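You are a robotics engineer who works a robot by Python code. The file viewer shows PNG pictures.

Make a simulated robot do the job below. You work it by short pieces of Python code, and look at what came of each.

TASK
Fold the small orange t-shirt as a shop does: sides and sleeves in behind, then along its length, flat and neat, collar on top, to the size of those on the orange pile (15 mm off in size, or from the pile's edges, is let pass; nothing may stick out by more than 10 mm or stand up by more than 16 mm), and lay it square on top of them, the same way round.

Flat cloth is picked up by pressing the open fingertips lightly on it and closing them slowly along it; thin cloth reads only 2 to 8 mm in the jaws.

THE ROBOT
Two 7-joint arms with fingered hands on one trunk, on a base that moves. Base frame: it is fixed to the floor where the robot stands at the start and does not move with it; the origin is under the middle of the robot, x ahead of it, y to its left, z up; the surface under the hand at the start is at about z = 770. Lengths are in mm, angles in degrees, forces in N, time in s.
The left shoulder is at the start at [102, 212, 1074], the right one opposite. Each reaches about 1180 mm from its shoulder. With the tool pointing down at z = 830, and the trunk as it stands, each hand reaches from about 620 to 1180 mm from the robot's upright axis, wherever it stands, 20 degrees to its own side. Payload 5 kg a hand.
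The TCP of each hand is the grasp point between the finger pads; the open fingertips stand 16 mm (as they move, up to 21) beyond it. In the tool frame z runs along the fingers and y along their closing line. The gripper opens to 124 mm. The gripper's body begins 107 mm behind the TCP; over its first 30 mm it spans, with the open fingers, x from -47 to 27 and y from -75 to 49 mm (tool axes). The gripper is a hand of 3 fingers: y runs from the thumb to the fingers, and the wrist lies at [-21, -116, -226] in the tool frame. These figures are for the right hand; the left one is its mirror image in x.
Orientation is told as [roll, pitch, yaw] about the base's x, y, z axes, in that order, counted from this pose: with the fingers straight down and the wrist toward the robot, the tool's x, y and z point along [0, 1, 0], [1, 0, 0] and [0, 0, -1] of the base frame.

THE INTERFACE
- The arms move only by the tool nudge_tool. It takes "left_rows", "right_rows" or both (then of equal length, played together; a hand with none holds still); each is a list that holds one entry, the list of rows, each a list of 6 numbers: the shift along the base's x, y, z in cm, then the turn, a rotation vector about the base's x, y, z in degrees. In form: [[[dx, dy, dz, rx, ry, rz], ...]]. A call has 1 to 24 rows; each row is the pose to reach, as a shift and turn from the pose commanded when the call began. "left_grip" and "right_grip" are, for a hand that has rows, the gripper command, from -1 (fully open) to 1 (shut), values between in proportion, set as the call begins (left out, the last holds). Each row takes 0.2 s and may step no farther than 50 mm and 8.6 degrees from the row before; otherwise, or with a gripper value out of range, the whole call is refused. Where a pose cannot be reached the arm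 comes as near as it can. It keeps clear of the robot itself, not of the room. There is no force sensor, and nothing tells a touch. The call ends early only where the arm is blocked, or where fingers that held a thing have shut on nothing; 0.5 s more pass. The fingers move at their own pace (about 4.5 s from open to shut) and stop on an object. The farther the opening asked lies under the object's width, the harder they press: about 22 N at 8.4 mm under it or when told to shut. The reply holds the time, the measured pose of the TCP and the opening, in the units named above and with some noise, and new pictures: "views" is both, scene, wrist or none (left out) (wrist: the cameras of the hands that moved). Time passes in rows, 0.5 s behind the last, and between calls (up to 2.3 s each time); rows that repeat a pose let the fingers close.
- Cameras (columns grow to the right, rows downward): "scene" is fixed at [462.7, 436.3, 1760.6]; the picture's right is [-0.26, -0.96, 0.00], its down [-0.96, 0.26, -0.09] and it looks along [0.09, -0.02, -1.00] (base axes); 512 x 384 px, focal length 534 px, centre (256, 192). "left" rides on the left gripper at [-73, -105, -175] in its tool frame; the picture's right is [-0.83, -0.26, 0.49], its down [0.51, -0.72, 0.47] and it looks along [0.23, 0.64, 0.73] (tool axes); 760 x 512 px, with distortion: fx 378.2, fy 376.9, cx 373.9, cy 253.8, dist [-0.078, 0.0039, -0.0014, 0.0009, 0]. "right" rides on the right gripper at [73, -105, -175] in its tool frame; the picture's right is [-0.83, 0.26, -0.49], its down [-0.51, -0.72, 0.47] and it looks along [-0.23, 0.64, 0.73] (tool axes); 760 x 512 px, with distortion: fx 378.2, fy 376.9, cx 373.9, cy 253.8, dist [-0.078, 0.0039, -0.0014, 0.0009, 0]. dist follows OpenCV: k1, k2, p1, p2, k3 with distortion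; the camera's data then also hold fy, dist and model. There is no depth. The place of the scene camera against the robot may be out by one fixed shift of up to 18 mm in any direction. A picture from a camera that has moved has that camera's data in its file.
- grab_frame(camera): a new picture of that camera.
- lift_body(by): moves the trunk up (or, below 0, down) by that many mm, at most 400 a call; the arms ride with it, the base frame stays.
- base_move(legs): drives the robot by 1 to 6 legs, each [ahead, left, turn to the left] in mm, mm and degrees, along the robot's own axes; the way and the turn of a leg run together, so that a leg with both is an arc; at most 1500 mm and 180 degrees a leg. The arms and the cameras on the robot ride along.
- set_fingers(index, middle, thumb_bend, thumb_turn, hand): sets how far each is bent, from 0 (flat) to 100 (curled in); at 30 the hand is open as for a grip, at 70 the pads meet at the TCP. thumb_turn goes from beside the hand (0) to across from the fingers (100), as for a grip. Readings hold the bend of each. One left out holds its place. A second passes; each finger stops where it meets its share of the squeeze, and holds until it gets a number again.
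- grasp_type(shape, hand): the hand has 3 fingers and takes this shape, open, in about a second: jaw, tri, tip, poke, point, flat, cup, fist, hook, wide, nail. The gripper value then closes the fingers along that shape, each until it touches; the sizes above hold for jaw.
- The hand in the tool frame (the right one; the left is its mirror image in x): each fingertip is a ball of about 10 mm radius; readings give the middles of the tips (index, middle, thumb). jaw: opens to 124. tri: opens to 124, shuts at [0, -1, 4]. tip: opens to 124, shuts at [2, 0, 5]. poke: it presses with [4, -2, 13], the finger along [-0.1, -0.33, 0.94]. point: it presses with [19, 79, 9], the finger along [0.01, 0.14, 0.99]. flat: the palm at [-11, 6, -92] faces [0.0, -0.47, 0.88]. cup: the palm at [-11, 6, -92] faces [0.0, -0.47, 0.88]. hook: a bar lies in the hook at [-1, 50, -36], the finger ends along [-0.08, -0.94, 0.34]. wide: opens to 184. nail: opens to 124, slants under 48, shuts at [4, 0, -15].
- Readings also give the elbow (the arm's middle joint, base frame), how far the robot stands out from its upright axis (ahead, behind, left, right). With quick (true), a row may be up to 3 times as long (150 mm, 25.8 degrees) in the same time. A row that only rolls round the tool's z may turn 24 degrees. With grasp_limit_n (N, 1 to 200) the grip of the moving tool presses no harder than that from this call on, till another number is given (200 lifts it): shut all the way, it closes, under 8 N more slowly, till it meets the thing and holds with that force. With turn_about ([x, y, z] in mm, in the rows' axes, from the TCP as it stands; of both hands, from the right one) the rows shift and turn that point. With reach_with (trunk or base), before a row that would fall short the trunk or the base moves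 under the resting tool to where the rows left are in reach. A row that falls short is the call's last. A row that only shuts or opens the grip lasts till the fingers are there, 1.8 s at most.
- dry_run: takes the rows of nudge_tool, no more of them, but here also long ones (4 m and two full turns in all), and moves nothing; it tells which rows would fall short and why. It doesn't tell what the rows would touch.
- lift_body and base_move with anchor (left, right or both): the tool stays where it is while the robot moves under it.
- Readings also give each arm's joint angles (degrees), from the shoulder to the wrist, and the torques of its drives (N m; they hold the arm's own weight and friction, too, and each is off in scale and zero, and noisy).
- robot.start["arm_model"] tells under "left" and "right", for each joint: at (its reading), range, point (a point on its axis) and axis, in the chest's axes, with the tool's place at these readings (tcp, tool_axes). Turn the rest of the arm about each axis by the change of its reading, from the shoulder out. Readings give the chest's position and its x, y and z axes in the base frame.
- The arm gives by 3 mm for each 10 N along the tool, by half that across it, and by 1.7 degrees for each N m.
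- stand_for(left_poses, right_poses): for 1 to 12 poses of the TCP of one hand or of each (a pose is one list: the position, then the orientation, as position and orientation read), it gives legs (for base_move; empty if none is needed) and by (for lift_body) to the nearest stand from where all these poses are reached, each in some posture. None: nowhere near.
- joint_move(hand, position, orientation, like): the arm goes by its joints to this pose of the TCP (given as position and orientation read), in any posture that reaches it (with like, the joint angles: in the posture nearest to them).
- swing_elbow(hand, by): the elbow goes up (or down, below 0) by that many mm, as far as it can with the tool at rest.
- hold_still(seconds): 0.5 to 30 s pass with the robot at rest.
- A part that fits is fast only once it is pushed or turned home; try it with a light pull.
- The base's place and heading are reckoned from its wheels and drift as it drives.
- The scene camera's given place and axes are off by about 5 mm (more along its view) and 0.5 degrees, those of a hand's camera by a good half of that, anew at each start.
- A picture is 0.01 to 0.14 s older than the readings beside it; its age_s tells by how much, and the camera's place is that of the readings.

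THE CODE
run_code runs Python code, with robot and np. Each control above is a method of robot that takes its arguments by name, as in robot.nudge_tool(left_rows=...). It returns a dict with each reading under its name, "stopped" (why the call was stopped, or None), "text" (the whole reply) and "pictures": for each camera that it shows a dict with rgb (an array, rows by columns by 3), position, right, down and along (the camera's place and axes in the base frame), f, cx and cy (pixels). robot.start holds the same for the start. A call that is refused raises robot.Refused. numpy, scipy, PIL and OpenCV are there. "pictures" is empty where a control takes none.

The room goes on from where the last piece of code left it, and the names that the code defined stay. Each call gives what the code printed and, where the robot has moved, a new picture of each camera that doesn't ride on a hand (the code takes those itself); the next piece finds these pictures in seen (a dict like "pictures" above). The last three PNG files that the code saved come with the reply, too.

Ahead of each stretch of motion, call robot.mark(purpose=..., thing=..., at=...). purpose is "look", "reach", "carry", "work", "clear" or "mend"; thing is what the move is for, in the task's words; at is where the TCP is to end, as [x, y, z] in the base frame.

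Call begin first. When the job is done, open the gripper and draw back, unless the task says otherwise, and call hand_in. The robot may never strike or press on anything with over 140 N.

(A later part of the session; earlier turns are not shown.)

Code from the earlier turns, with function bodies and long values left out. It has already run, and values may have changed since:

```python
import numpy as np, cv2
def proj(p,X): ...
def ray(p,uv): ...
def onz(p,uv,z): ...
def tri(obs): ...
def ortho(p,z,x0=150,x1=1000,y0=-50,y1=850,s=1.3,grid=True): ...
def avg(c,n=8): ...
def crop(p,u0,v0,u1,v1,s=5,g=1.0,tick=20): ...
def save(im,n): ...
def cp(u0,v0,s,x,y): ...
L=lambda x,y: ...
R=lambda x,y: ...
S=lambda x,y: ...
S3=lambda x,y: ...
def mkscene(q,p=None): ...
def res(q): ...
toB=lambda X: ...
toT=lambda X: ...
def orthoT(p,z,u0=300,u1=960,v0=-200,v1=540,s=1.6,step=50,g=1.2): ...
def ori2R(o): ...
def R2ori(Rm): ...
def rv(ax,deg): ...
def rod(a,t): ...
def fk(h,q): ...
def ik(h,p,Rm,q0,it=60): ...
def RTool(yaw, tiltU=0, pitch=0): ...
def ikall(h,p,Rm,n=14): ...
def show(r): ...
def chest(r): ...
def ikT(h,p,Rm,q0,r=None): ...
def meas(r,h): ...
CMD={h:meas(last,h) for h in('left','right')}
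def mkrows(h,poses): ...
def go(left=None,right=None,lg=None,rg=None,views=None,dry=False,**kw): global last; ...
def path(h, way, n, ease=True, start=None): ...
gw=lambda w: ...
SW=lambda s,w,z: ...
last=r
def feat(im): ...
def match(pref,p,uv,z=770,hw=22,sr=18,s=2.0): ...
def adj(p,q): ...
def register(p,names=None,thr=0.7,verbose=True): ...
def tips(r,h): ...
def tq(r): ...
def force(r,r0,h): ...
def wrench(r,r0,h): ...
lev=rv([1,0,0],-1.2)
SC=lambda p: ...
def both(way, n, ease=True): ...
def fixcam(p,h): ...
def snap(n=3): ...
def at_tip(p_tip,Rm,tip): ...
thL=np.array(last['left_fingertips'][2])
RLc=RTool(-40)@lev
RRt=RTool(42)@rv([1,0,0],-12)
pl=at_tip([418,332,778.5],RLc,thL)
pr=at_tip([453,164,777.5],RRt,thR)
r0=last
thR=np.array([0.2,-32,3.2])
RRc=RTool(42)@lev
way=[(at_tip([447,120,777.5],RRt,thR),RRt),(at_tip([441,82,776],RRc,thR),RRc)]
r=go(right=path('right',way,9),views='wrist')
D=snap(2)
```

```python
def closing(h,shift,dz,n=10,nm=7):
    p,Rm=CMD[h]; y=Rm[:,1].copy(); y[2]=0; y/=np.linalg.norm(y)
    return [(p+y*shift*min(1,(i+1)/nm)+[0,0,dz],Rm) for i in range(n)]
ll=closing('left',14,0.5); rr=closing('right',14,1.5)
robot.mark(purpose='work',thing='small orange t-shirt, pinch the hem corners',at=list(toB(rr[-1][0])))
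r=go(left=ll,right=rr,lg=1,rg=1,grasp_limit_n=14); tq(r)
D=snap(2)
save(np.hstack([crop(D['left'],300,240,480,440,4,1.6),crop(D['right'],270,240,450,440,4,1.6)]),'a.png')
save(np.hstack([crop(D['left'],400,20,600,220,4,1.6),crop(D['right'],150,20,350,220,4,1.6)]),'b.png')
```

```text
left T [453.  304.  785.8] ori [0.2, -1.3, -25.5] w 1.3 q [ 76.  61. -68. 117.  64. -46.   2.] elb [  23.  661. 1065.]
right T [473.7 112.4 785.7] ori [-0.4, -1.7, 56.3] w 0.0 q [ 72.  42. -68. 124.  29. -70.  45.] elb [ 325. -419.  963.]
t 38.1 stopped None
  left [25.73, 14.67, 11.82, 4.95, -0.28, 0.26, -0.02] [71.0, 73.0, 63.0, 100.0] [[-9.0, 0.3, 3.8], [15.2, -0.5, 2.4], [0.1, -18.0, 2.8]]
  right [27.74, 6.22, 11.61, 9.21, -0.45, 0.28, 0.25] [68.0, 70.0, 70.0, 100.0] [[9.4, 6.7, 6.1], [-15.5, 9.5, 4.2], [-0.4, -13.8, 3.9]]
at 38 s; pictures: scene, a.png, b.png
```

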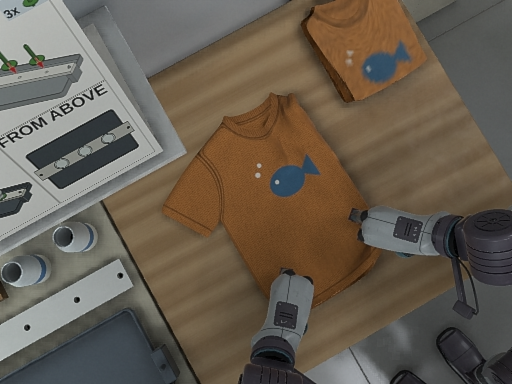

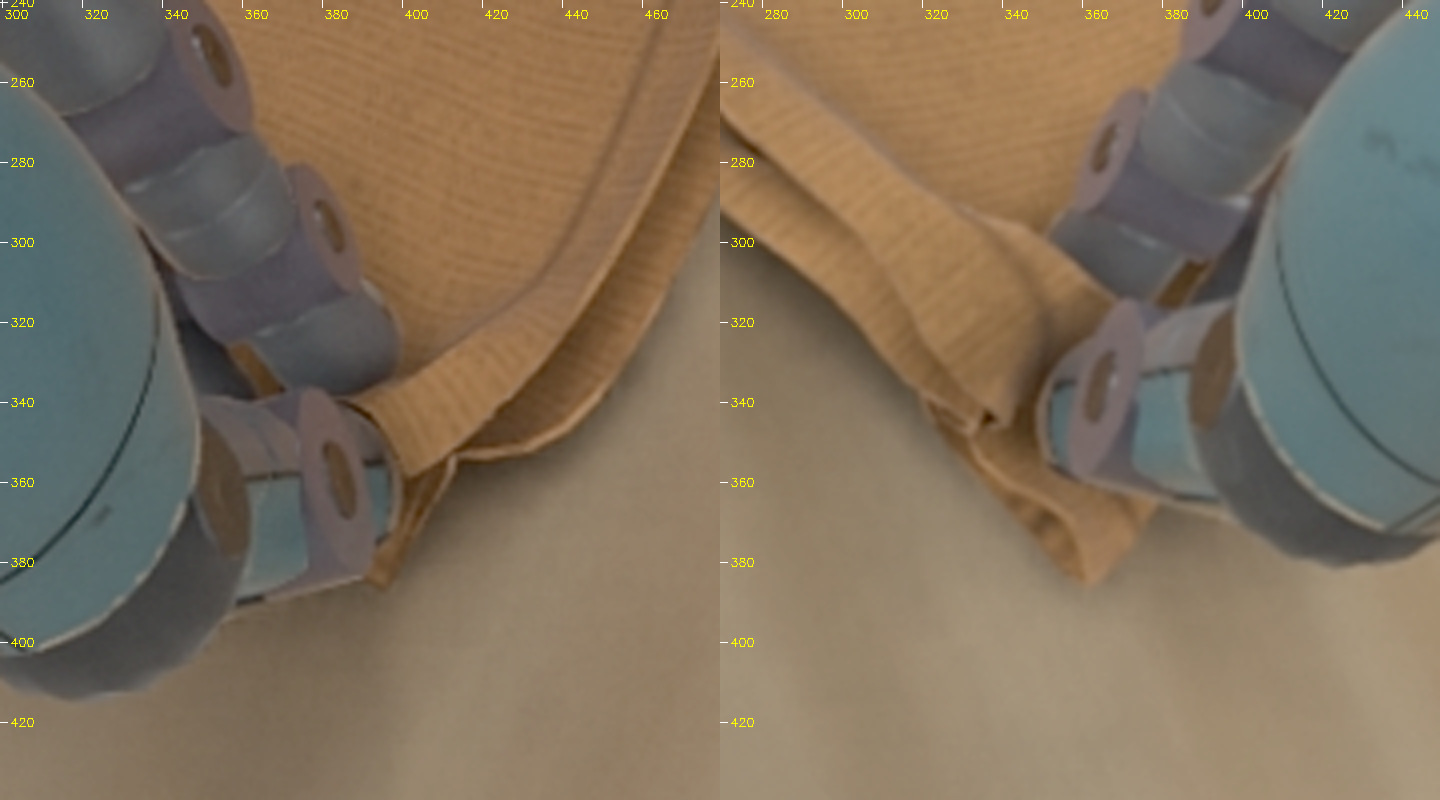

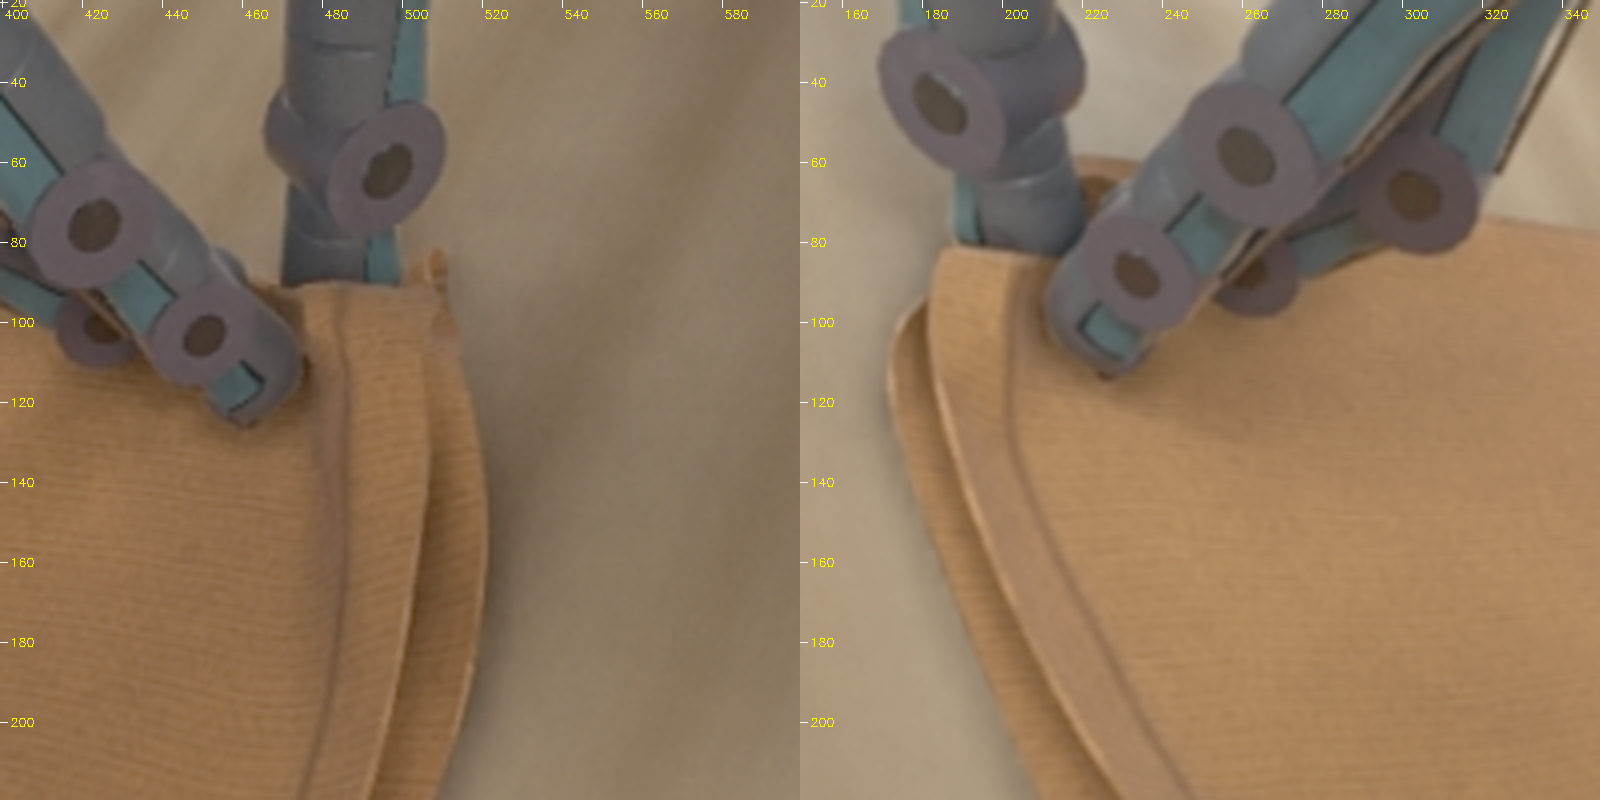

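```python
def pair(uc,vc,z,sep,yaw,pitch=0,skew=0):
    return ((np.array([uc-skew/2,vc+sep/2,z]),RTool(-yaw,0,pitch)@lev),(np.array([uc+skew/2,vc-sep/2,z]),RTool(yaw,0,pitch)@lev))
def pairs(ws,n,ease=True):
    w=[pair(*x) for x in ws]
    return dict(left=path('left',[a for a,b in w],n,ease),right=path('right',[b for a,b in w],n,ease))
def check(mv,every=3):
    for h in mv:
        q=last[h+'_joint angles']; out=[]
        for i,(p,Rm) in enumerate(mv[h]):
            q,e,m,el=ikT(h,p,Rm,q)
            if i%every==0 or i==len(mv[h])-1: out.append(f'{e:.0f}/{m:.0f}')
        print(h,*out,q.round(),el.round())
for u_,yaw,pit in((340,45,0),(340,60,0),(370,60,0),(400,45,0)):
    mv=pairs([(460,208,870,188,42,0,15),(420,206,1020,188,yaw,pit/2,5),(u_,205,1150,188,yaw,pit,0)],18); print(u_,yaw,pit); check(mv); print(go(**mv,dry=True)[:200])
mv=pairs([(463,208,880,188,42,0,15)],7)
robot.mark(purpose='work',thing='small orange t-shirt, lift it by the hem to turn it face down',at=list(toB(mv['right'][-1][0])))
r=go(**mv); tq(r)
D=snap(1)
save(np.hstack([D[c]['rgb'] for c in('left','right')]),'a.png')
```

```text
340 45 0
left 0/27 0/24 0/21 0/17 0/14 0/11 0/10 [105.  72. -53. 134. 101. -72.   6.] [ -14.  698. 1211.]
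right 0/20 0/17 0/13 0/8 0/5 0/3 0/2 [129.  42. -75. 142.  77. -83.  69.] [ 420. -401. 1306.]
every row is in reach
left fingertips at the last pose, as now bent (base frame): [[250.0, 367.0, 1146.0], [261.0, 388.0, 1148.0], [239.0, 384.0, 1148.0]]
right fingertips at the last pose, as now ben
340 60 0
left 0/26 0/24 0/23 0/21 0/19 0/16 0/14 [103.  70. -51. 130. 110. -75. -11.] [   2.  695. 1200.]
right 0/20 0/17 0/13 0/11 0/7 0/5 0/4 [123.  45. -70. 140.  81. -77.  51.] [ 416. -418. 1270.]
every row is in reach
left fingertips at the last pose, as now bent (base frame): [[248.0, 368.0, 1146.0], [264.0, 386.0, 1148.0], [242.0, 387.0, 1148.0]]
right fingertips at the last pose, as now ben
370 60 0
left 0/26 0/24 0/23 0/21 0/20 0/18 0/18 [104.  67. -54. 126. 108. -75. -12.] [  28.  689. 1199.]
right 0/20 0/17 0/13 0/11 0/9 0/7 0/7 [121.  45. -70. 137.  81. -76.  46.] [ 414. -424. 1260.]
every row is in reach
left fingertips at the last pose, as now bent (base frame): [[277.0, 376.0, 1146.0], [293.0, 393.0, 1148.0], [271.0, 395.0, 1148.0]]
right fingertips at the last pose, as now ben
400 45 0
left 0/27 0/24 0/21 0/17 0/16 0/17 0/17 [108.  66. -57. 127.  98. -73.   4.] [  36.  687. 1208.]
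right 0/20 0/17 0/13 0/8 0/7 0/7 0/8 [125.  44. -75. 136.  75. -81.  61.] [ 416. -414. 1284.]
every row is in reach
left fingertips at the last pose, as now bent (base frame): [[308.0, 382.0, 1146.0], [319.0, 403.0, 1148.0], [297.0, 399.0, 1148.0]]
right fingertips at the last pose, as now ben
left T [455.2 302.2 880.2] ori [-0.1, -1.2, -27.5] w 0.0 q [ 82.  63. -64. 121.  73. -54.   0.] elb [  30.  670. 1096.]
right T [469.2 113.9 881.2] ori [-0.3, -1.5, 56.3] w 0.0 q [ 79.  42. -64. 129.  38. -79.  46.] elb [ 356. -411. 1000.]
t 40.2 stopped None
  left [29.15, 13.44, 14.78, 4.18, -0.07, 0.53, 0.05] [71.0, 73.0, 64.0, 100.0] [[-9.0, 0.3, 3.8], [15.5, -2.5, 2.7], [0.1, -18.0, 2.8]]
  right [33.78, 4.05, 16.41, 9.31, -0.74, 0.81, 0.14] [69.0, 71.0, 70.0, 100.0] [[9.9, 7.3, 5.8], [-14.8, 7.7, 3.8], [0.5, -13.2, 3.9]]
at 40 s; pictures: scene, a.png
```

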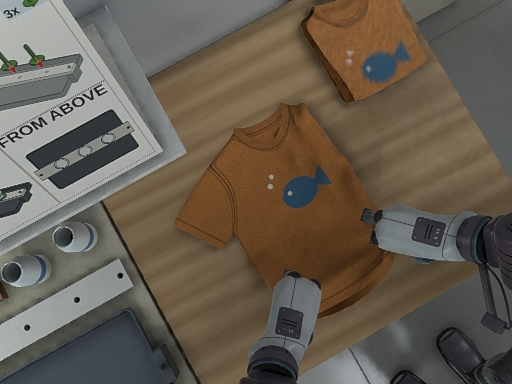

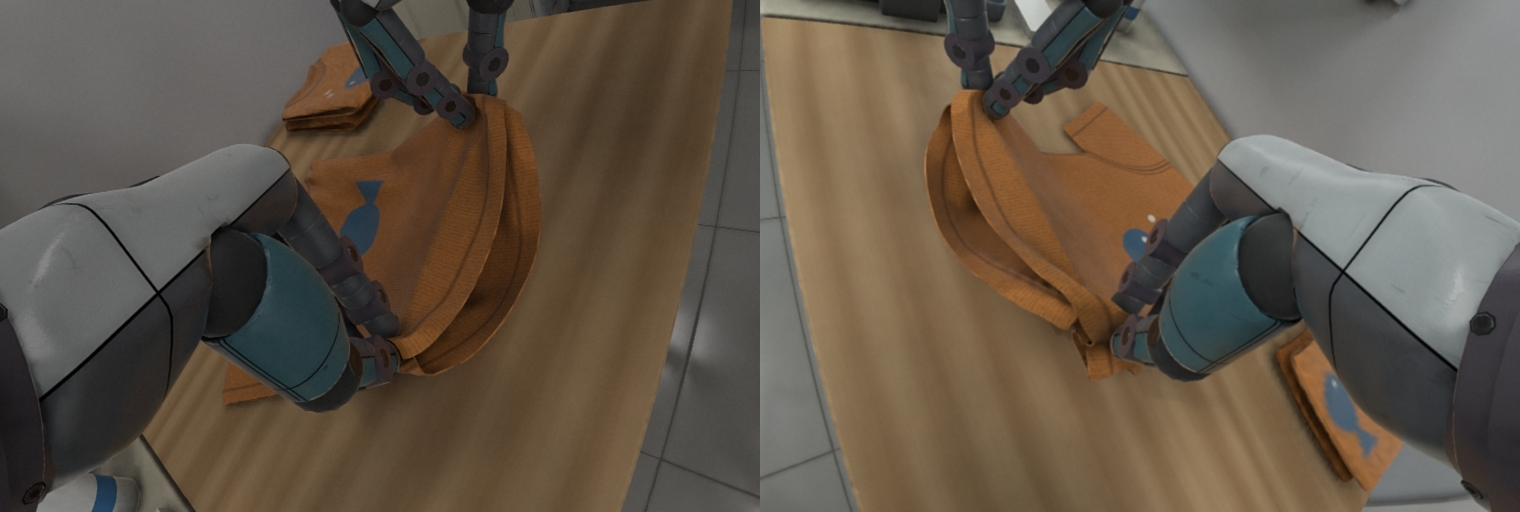

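```python
mv=pairs([(430,206,1020,188,50,0,5),(362,205,1160,188,58,0,0)],13)
print(go(**mv,dry=True)[:60])
robot.mark(purpose='work',thing='small orange t-shirt, lift it by the hem to turn it face down',at=list(toB(mv['right'][-1][0])))
r=go(**mv); tq(r)
D=snap(2)
save(D['left']['rgb'],'a.png');save(D['right']['rgb'],'b.png'); save(crop(D['scene'],180,150,480,384,4,1.3),'c.png')
```

```text
every row is in reach
left fingertips at the last pose, as n
left T [ 362.  299. 1160.] ori [0.1, -1.2, -43.4] w 0.0 q [102.  67. -50. 127. 107. -76.  -9.] elb [  25.  690. 1195.]
right T [ 360.6  111.5 1160.4] ori [-0.3, -1.1, 72.4] w 0.0 q [103.  35. -48. 138.  76. -97.  46.] elb [ 440. -354. 1149.]
t 43.6 stopped None
  left [26.79, 6.35, 12.16, -3.53, 0.12, 0.28, 0.06] [71.0, 73.0, 64.0, 100.0] [[-9.0, 0.3, 3.8], [15.5, -2.5, 2.7], [0.1, -18.0, 2.8]]
  right [33.83, 2.27, 12.96, -1.04, -0.75, 0.94, 0.11] [69.0, 71.0, 69.0, 100.0] [[9.9, 7.3, 5.8], [-15.1, 7.9, 2.8], [0.5, -13.2, 3.9]]
at 44 s; pictures: scene, a.png, b.png, c.png
```

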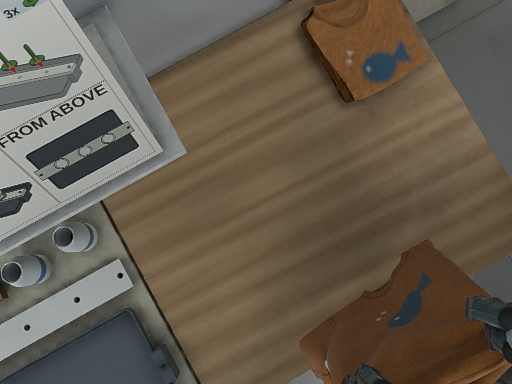

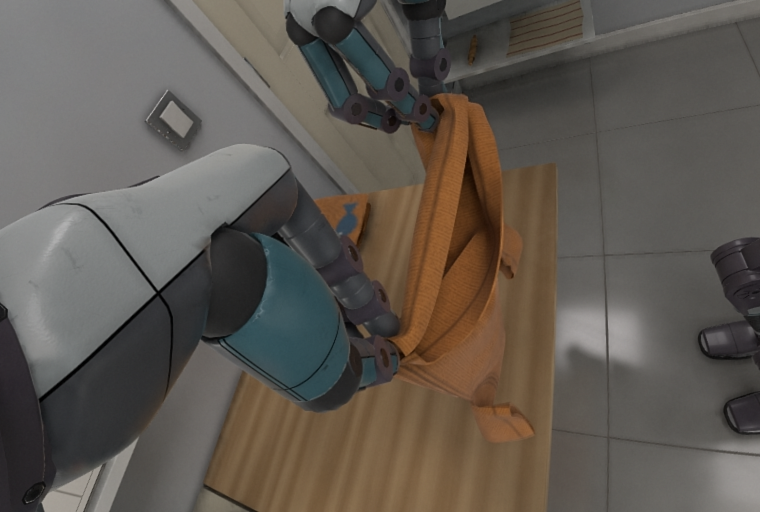

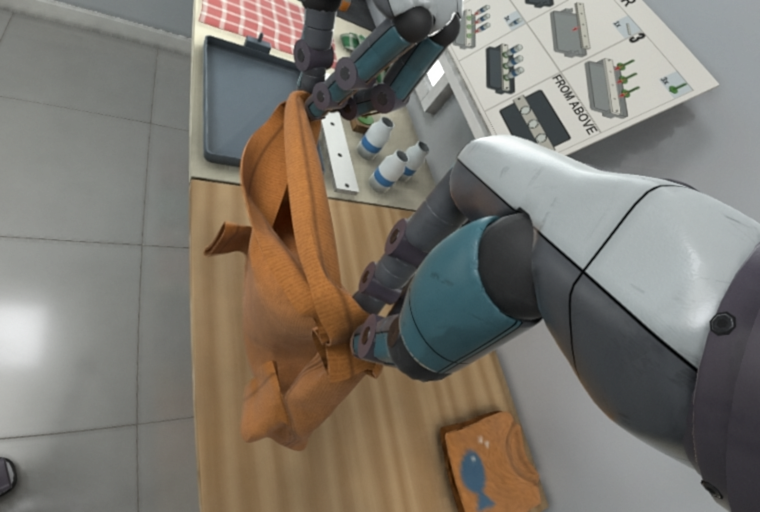

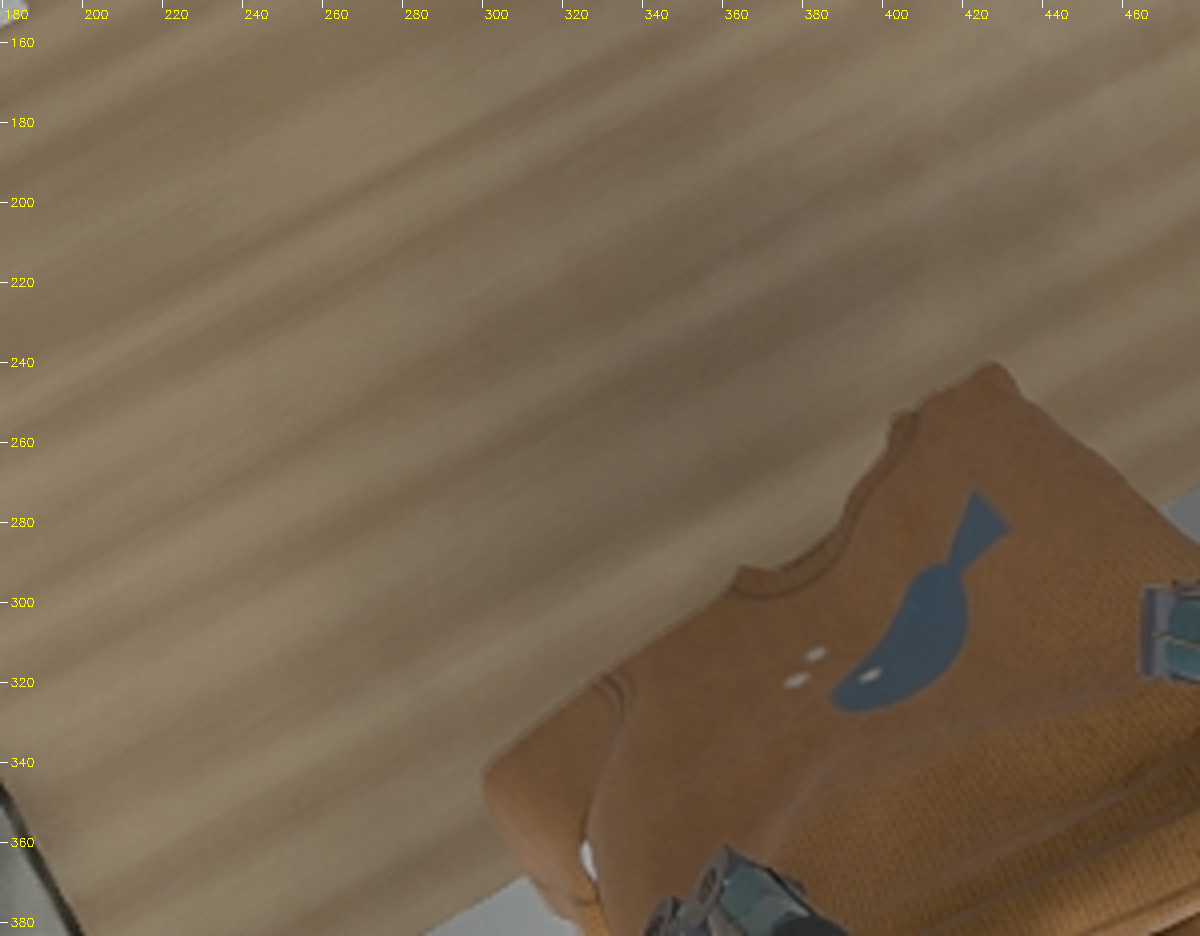

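```python
SPH=[((0,0,0),22),((0,40,-30),25),((0,45,-70),28),((-8,10,-115),42),((-12,-40,-150),45),((-18,-83,-182),45),((-21,-116,-226),68),((73,-105,-175),24),((0,-40,-70),30)]
def clear(h,p,Rm):
    o={'shelf':1e9,'wall':1e9,'table':1e9}
    for k,(c,rad) in enumerate(SPH):
        c=np.array(c,float)*([-1,1,1] if h=='left' else 1); X=p+Rm@c
        o['shelf']=min(o['shelf'],np.linalg.norm(np.maximum(0,np.array([715,325,1045])-X))-rad)
        o['wall']=min(o['wall'],941-X[0]-rad)
        if k>2 and X[0]>325-rad: o['table']=min(o['table'],X[2]-770-rad)
    return o
def clr(mv):
    for h in mv:
        cs=[clear(h,p,Rm) for p,Rm in mv[h]]; print(h,{k:round(min(c[k] for c in cs)) for k in cs[0]})
mv=pairs([(392,203,1125,188,55,0,0),(500,198,1015,190,45,4,0),(625,192,892,192,38,10,0),(748,186,796,194,34,10,0)],20)
clr(mv); check(mv); print(go(**mv,dry=True)[:60])
```

```text
left {'shelf': 35, 'wall': 141, 'table': 58}
right {'shelf': 199, 'wall': 141, 'table': 58}
left 0/17 0/19 0/23 0/30 0/40 0/52 0/55 0/54 [ 80.  31. -54.  77.  61. -48. -15.] [204. 513. 984.]
right 0/6 0/8 0/12 0/19 0/28 0/40 0/50 0/52 [ 79.  35. -60.  92.  31. -56.  31.] [ 371. -360.  983.]
every row is in reach
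left fingertips at the last pose, as n
at 46 s; pictures: scene
```

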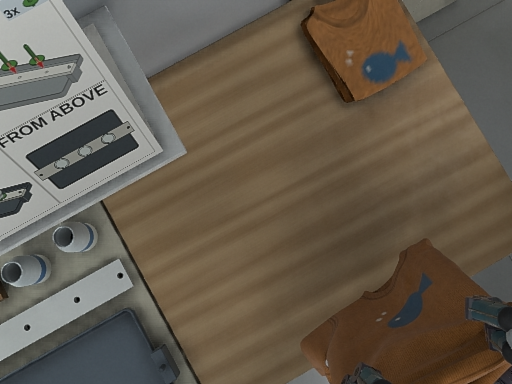

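```python
robot.mark(purpose='work',thing='small orange t-shirt, lay it face down',at=list(toB(mv['right'][-1][0])))
r=go(**mv); tq(r)
D=snap(2)
save(orthoT(D['scene'],770,300,860,-60,500,s=2.0),'a.png')
save(np.hstack([D[c]['rgb'] for c in('left','right')]),'b.png')
```

```text
left T [747.2 283.1 796.8] ori [5.5, -9.3, -20.2] w 0.0 q [ 87.  34. -67.  78.  67. -42. -11.] elb [ 214.  536. 1027.]
right T [746.8  89.1 797.3] ori [-5.7, -9.7, 48.8] w 0.0 q [ 80.  35. -62.  92.  32. -55.  33.] elb [ 375. -364.  990.]
t 50.9 stopped None
  left [43.83, 6.0, 14.3, 6.69, -0.08, 0.71, 0.12] [71.0, 73.0, 64.0, 100.0] [[-9.0, 0.3, 3.8], [15.5, -2.5, 2.7], [0.3, -17.0, 3.2]]
  right [42.97, 4.71, 17.31, 10.86, -0.61, 1.2, 0.26] [69.0, 71.0, 70.0, 100.0] [[9.9, 7.3, 5.8], [-15.1, 7.9, 2.8], [-0.9, -12.4, 3.5]]
at 51 s; pictures: scene, a.png, b.png
```

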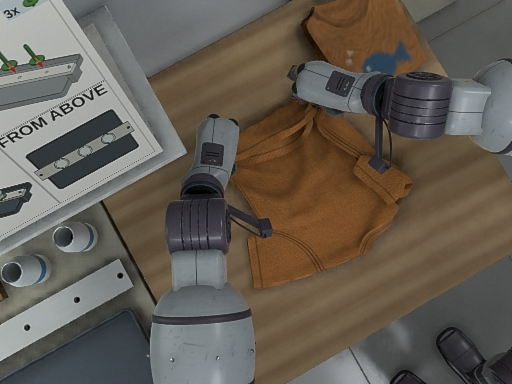

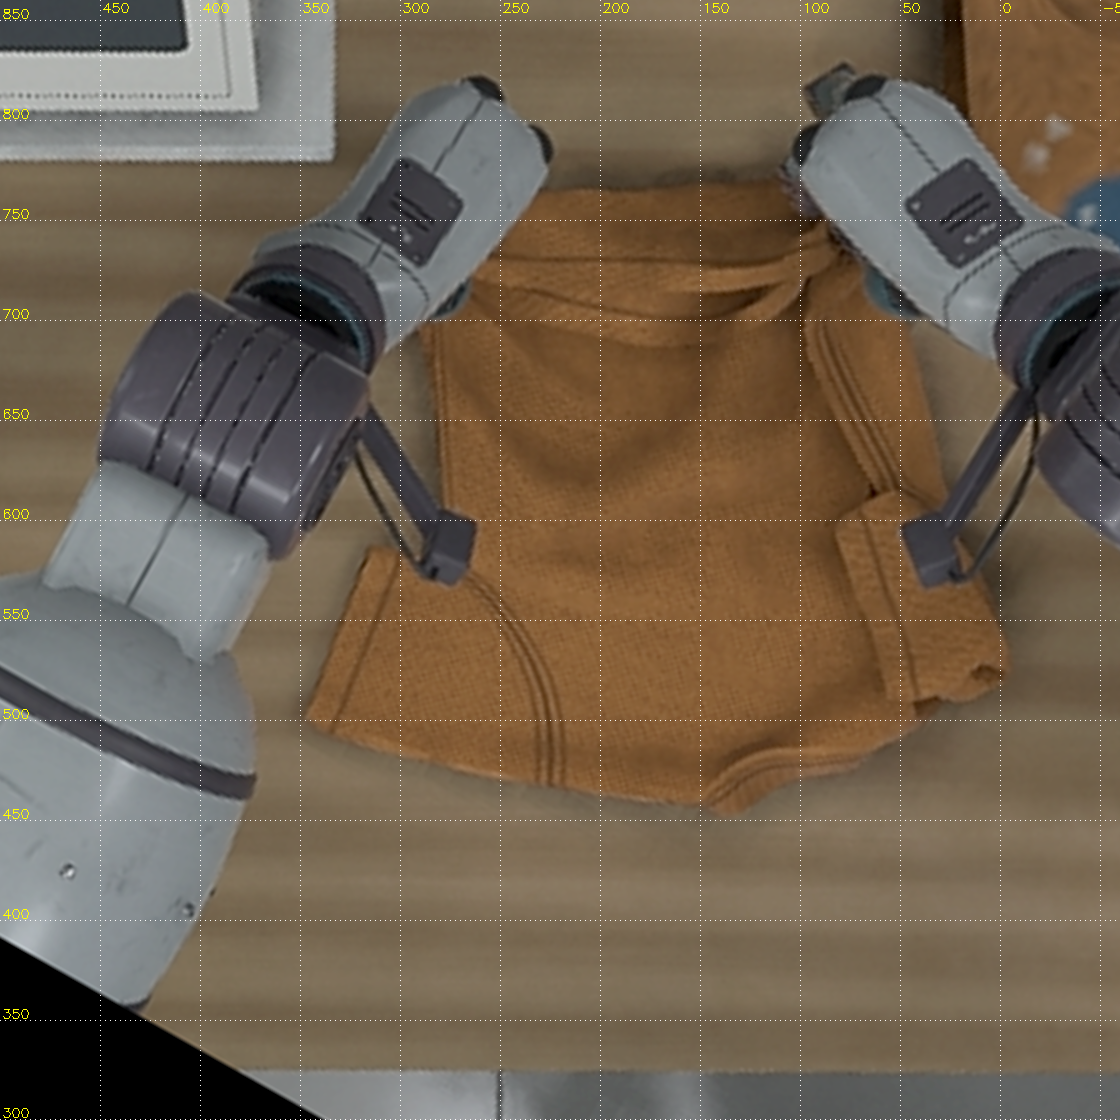

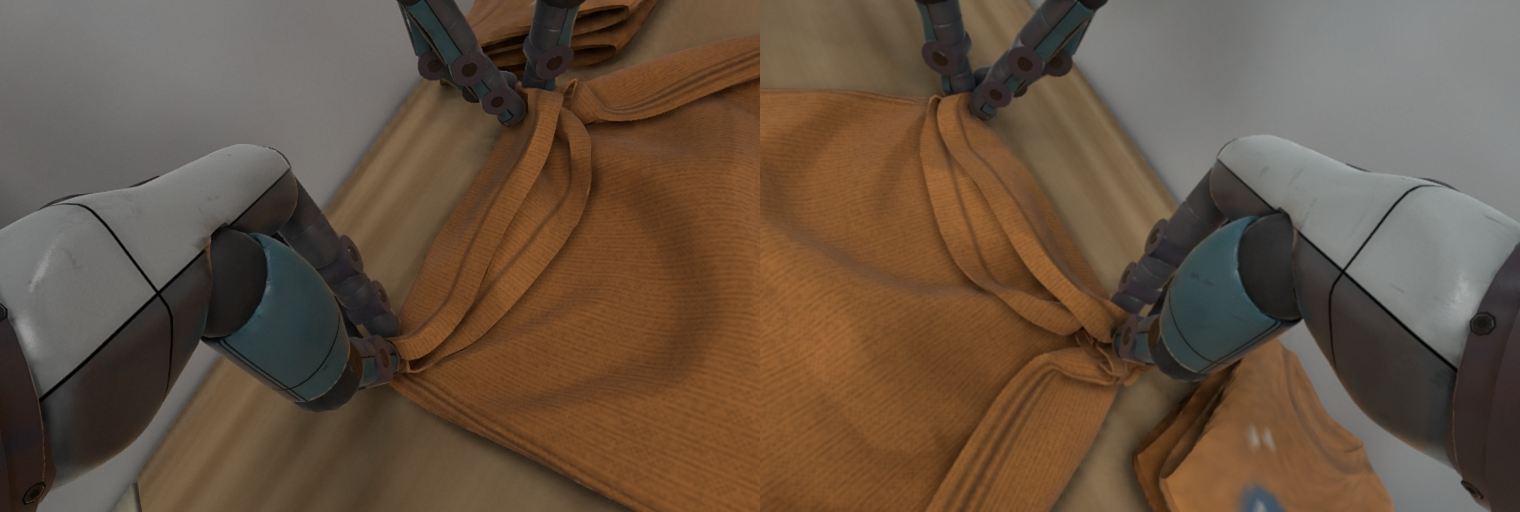

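```python
m1=pairs([(765,165,835,200,25,14,0)],5)
st={h:m1[h][-1] for h in m1}
w=[pair(795,160,840,200,20,16,0)]
m2=dict(left=path('left',[w[0][0]],6,start=st['left']),right=path('right',[w[0][1]],6,start=st['right']))
clr(m1); clr(m2)
robot.mark(purpose='work',thing='small orange t-shirt, let the hem fall flat',at=list(toB(m2['right'][-1][0])))
r=go(**m1)
r=go(**m2,lg=gw(40),rg=gw(40))
D=snap(2)
save(orthoT(D['scene'],770,380,900,-60,460,s=2.0),'a.png')
save(np.hstack([D[c]['rgb'] for c in('left','right')]),'b.png')
```

```text
left {'shelf': 34, 'wall': 124, 'table': 63}
right {'shelf': 232, 'wall': 124, 'table': 63}
left {'shelf': 18, 'wall': 94, 'table': 93}
right {'shelf': 237, 'wall': 94, 'table': 93}
left T [765.  265.1 834.7] ori [6.3, -14.0, -11.5] w 0.0 q [ 86.  33. -64.  82.  50. -43.   8.] elb [ 216.  530. 1020.]
right T [763.8  65.3 836.3] ori [-6.2, -13.9, 40.1] w 0.0 q [ 80.  36. -60.  96.  24. -60.  42.] elb [ 372. -374.  992.]
t 52.6 stopped None
left T [794.9 260.3 840.3] ori [5.4, -16.0, -6.5] w 40.0 q [ 87.  30. -63.  79.  45. -42.  14.] elb [ 231.  511. 1018.]
right T [794.4  60.2 840.5] ori [-5.5, -16.2, 34.9] w 38.5 q [ 80.  35. -58.  92.  19. -60.  46.] elb [ 375. -360.  986.]
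t 54.2 stopped None
at 54 s; pictures: scene, a.png, b.png
```

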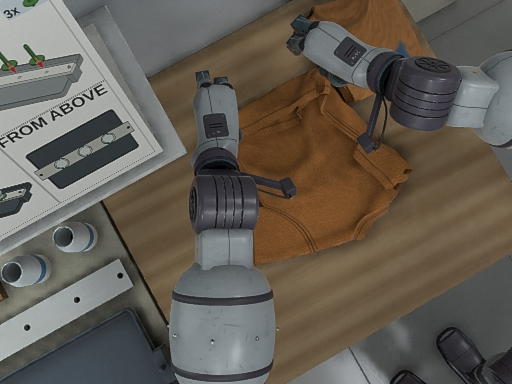

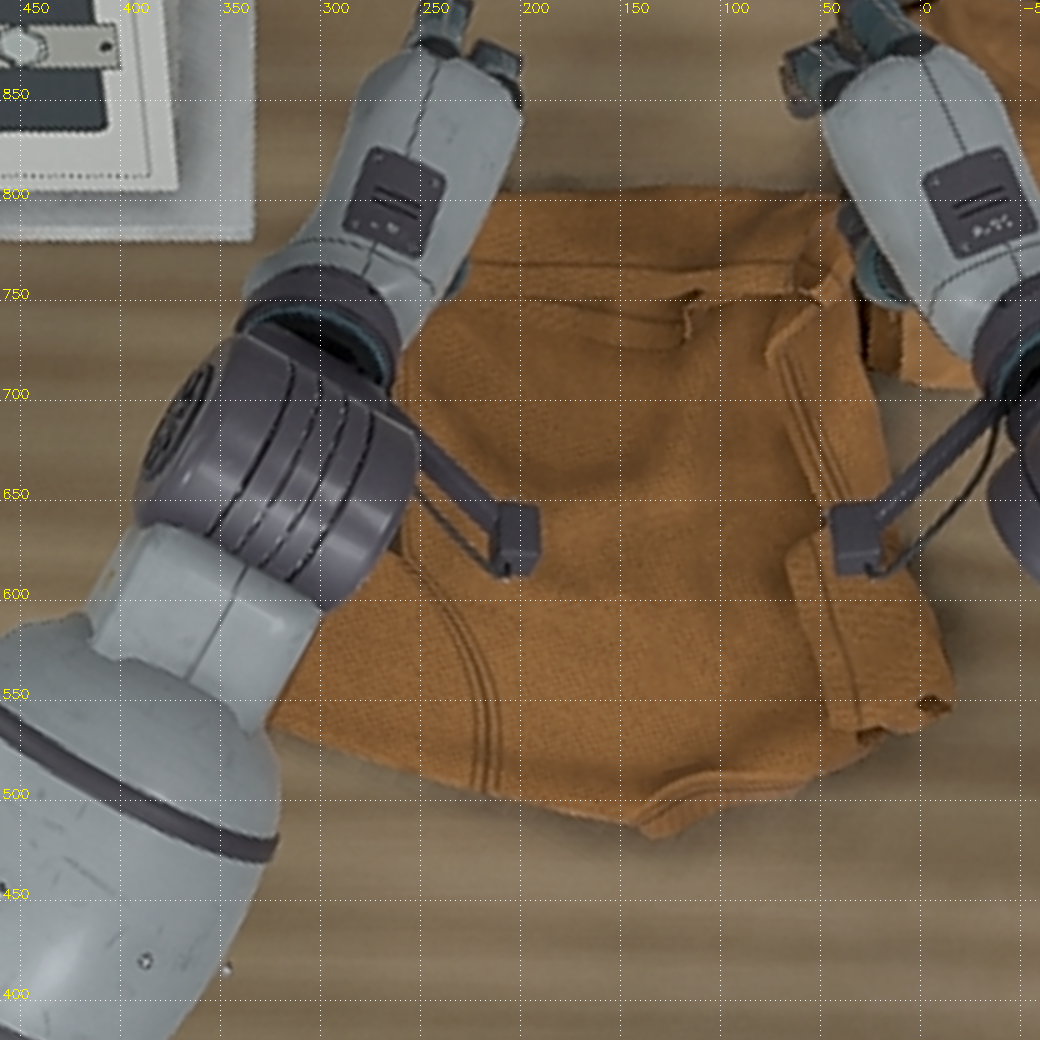

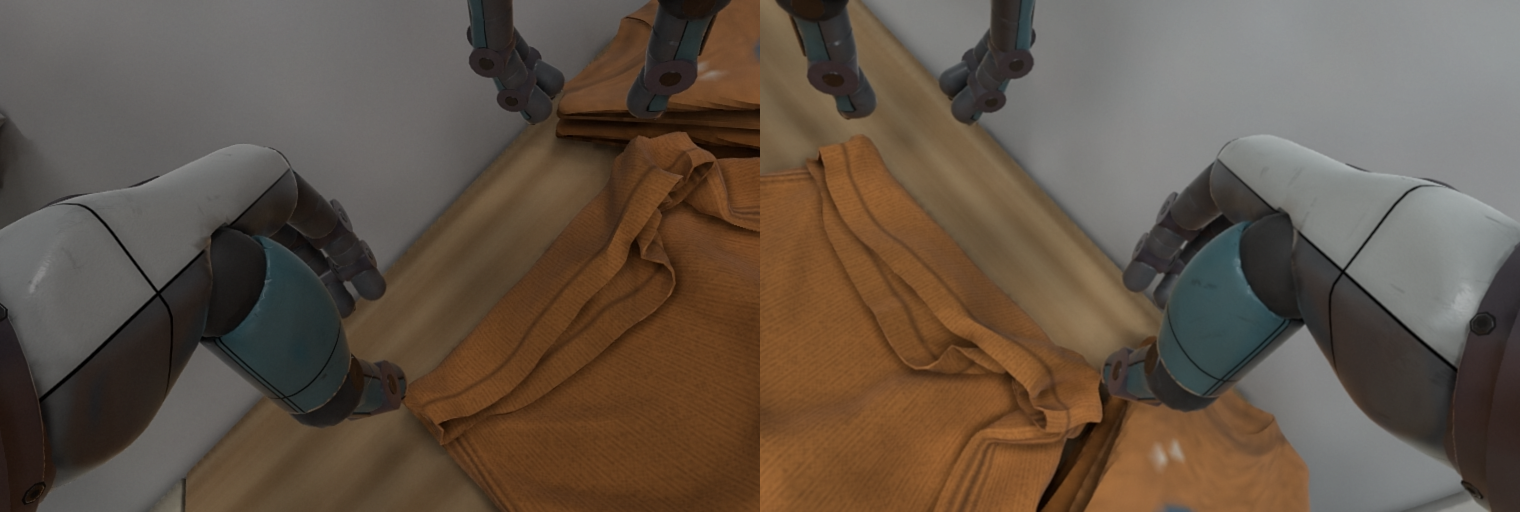

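```python
ll=path('left',[(np.array([680,290,890.]),RTool(-45,0,6)),(np.array([545,330,880.]),RTool(-75)@lev)],12)
rr=path('right',[(np.array([680,20,890.]),RTool(45,0,6)),(np.array([560,-20,880.]),RTool(75)@lev)],12)
mv=dict(left=ll,right=rr); clr(mv); check(mv)
robot.mark(purpose='reach',thing='small orange t-shirt, sleeves',at=list(toB(rr[-1][0])))
r=go(**mv)
D=snap(3)
save(orthoT(D['scene'],770,420,860,-60,380,s=2.6),'a.png')
save(crop(D['right'],0,0,500,512,2.6,1.3,50),'b.png'); save(crop(D['left'],260,0,760,512,2.6,1.4,50),'c.png')
```

```text
left {'shelf': 4, 'wall': 106, 'table': 105}
right {'shelf': 244, 'wall': 105, 'table': 105}
left 0/54 0/58 0/53 0/46 0/43 [ 86.  49. -59.  95.  99. -72. -51.] [ 127.  620. 1062.]
right 0/50 0/43 0/36 0/32 0/31 [ 81.  57. -59. 113.  81. -59. -15.] [ 312. -515. 1069.]
left T [544.8 329.6 880.5] ori [0.3, -1.3, -60.5] w 40.0 q [ 88.  50. -62.  95. 100. -70. -52.] elb [ 126.  624. 1075.]
right T [558.6 -20.7 881.7] ori [-0.3, -1.4, 89.2] w 38.5 q [ 82.  58. -61. 114.  81. -58. -15.] elb [ 311. -517. 1075.]
t 57.0 stopped None
at 57 s; pictures: scene, a.png, b.png, c.png
```

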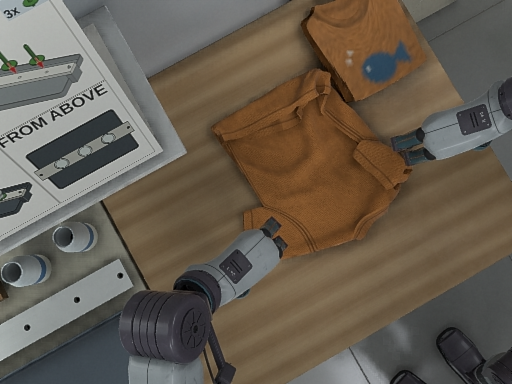

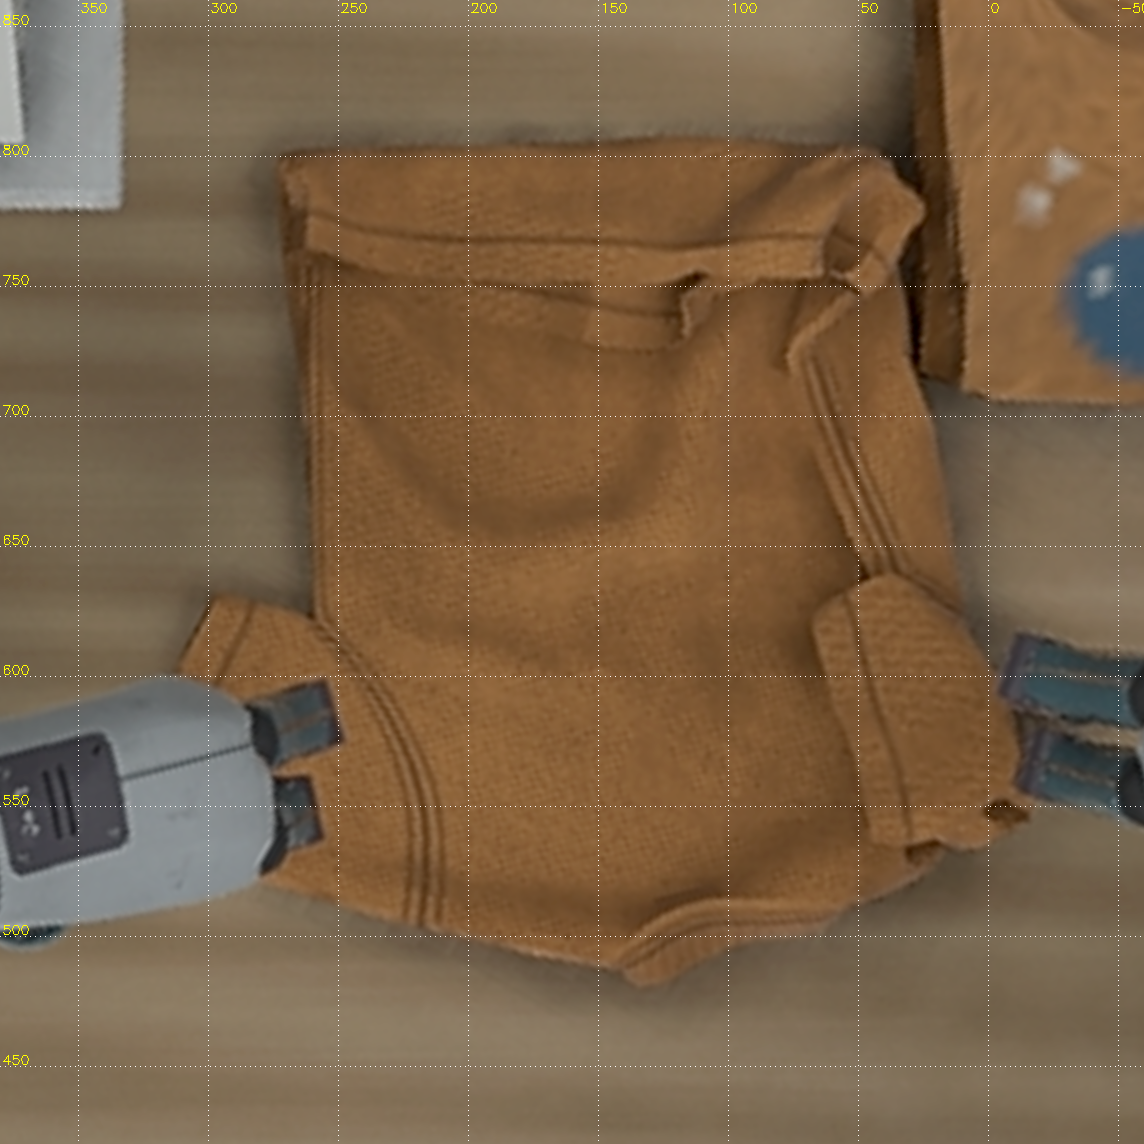

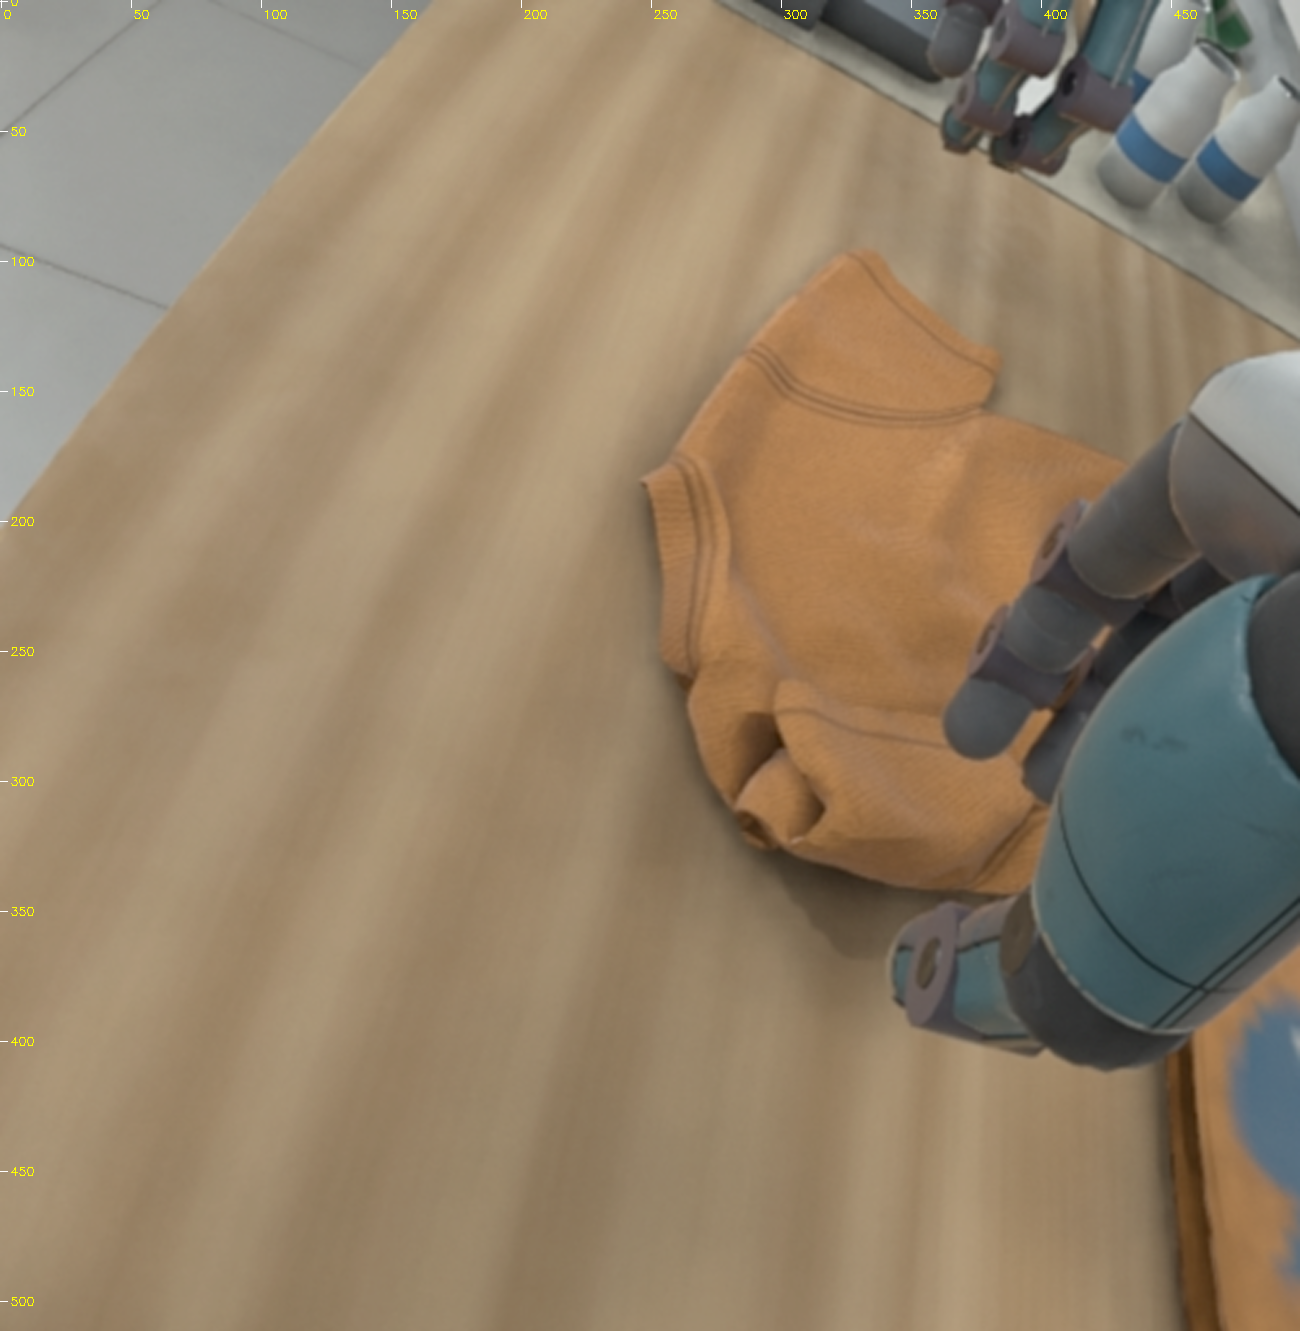

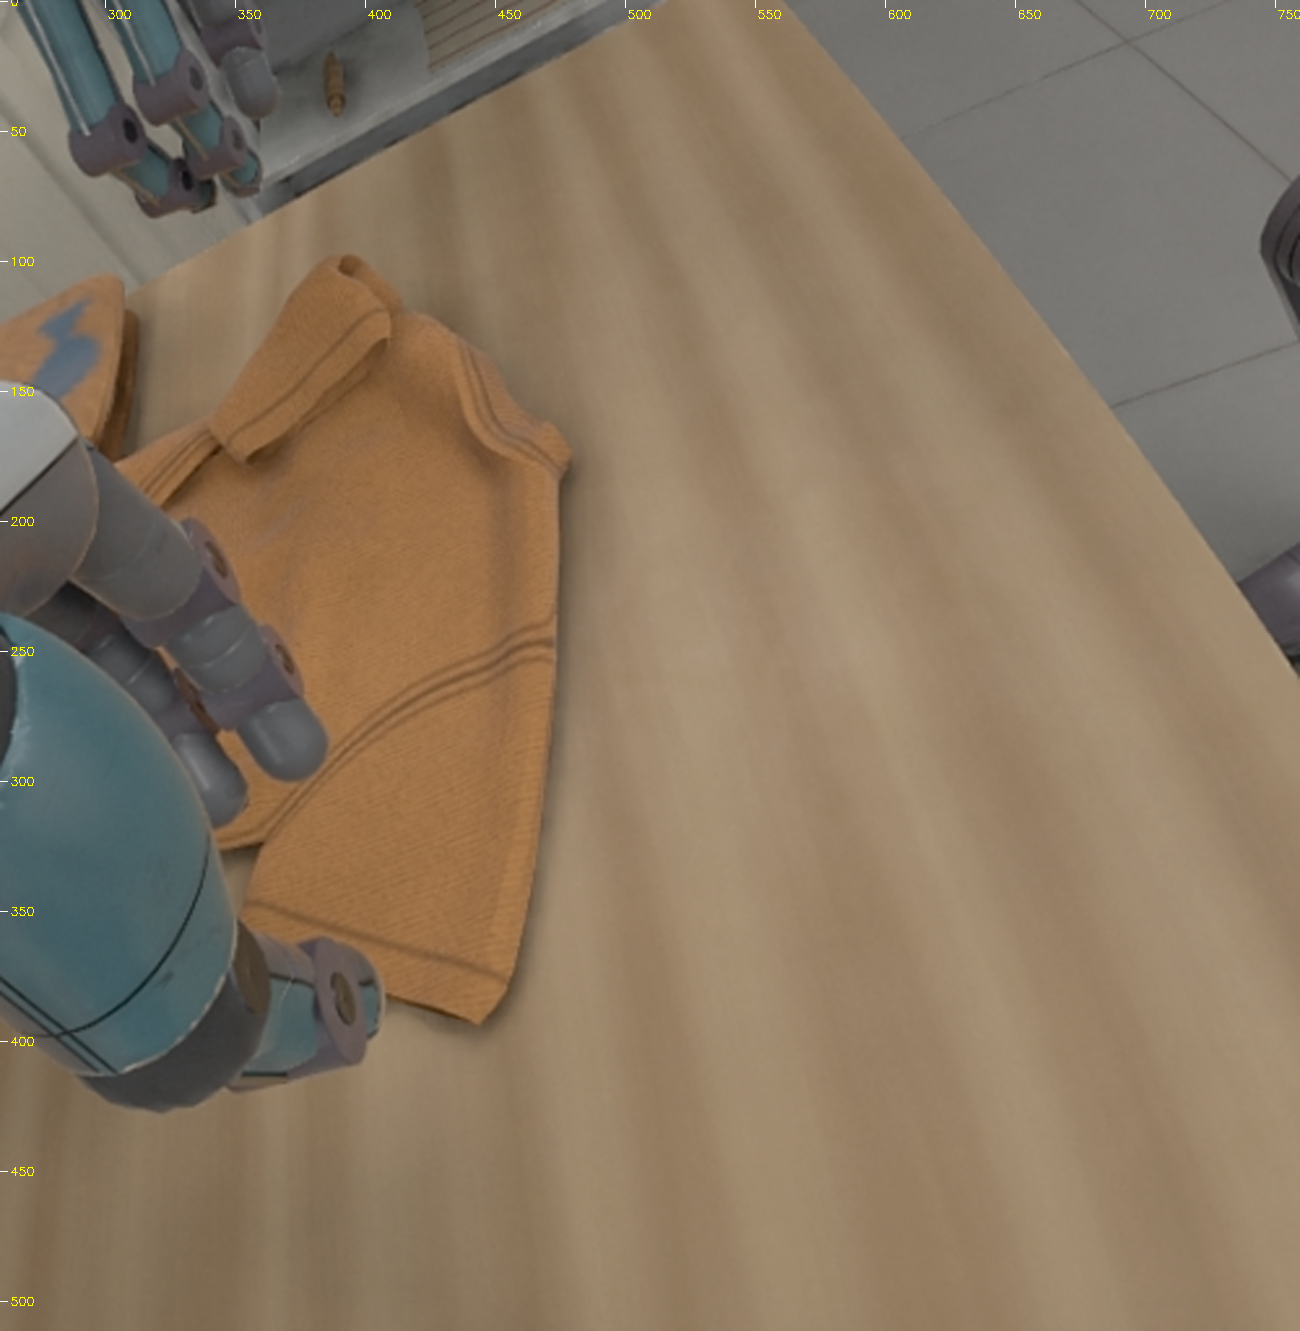

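```python
def opx(p,u,v,z=770): return proj(p,toB([u,v,z]))
Rr=lambda x,y:cp(0,0,2.6,x,y); Ll=lambda x,y:cp(260,0,2.6,x,y)
So=lambda x,y:opx(D['scene'],860-y/2.6,380-x/2.6)
def triT(*obs):
    X,e=tri(obs); print(toT(X).round(1),[x.tolist() for x in e]); return toT(X)
triT((D['right'],Rr(785,682)),(D['left'],Ll(390,335)),(D['scene'],So(870,842)))
triT((D['right'],Rr(778,712)),(D['left'],Ll(385,310)),(D['scene'],So(912,845)))
triT((D['left'],Ll(238,458)),(D['scene'],So(812,628)))
triT((D['right'],Rr(641,482)),(D['left'],Ll(572,452)),(D['scene'],So(645,985)))
triT((D['right'],Rr(750,828)),(D['left'],Ll(350,266)),(D['scene'],So(1003,812)))
save(np.hstack([crop(D['left'],320,80,440,200,6,1.5),crop(D['right'],260,235,380,355,6,1.5)]),'a.png')
```

```text
[535.2  55.5 798. ] [[1.0, 2.7], [-1.0, -1.1], [-0.8, 1.6]]
[534.1  41.5 801.6] [[1.7, 3.5], [-0.7, -1.6], [-1.1, 1.9]]
[619.7  72.1 783.6] [[1.3, -1.3], [-1.1, -0.6]]
[478.7 135.9 771.6] [[0.8, 3.0], [-2.1, -2.0], [-1.0, 2.2]]
[541.7   4.9 801.9] [[16.0, 3.7], [4.6, -0.0], [1.6, 3.4]]
at 57 s; pictures: a.png
```

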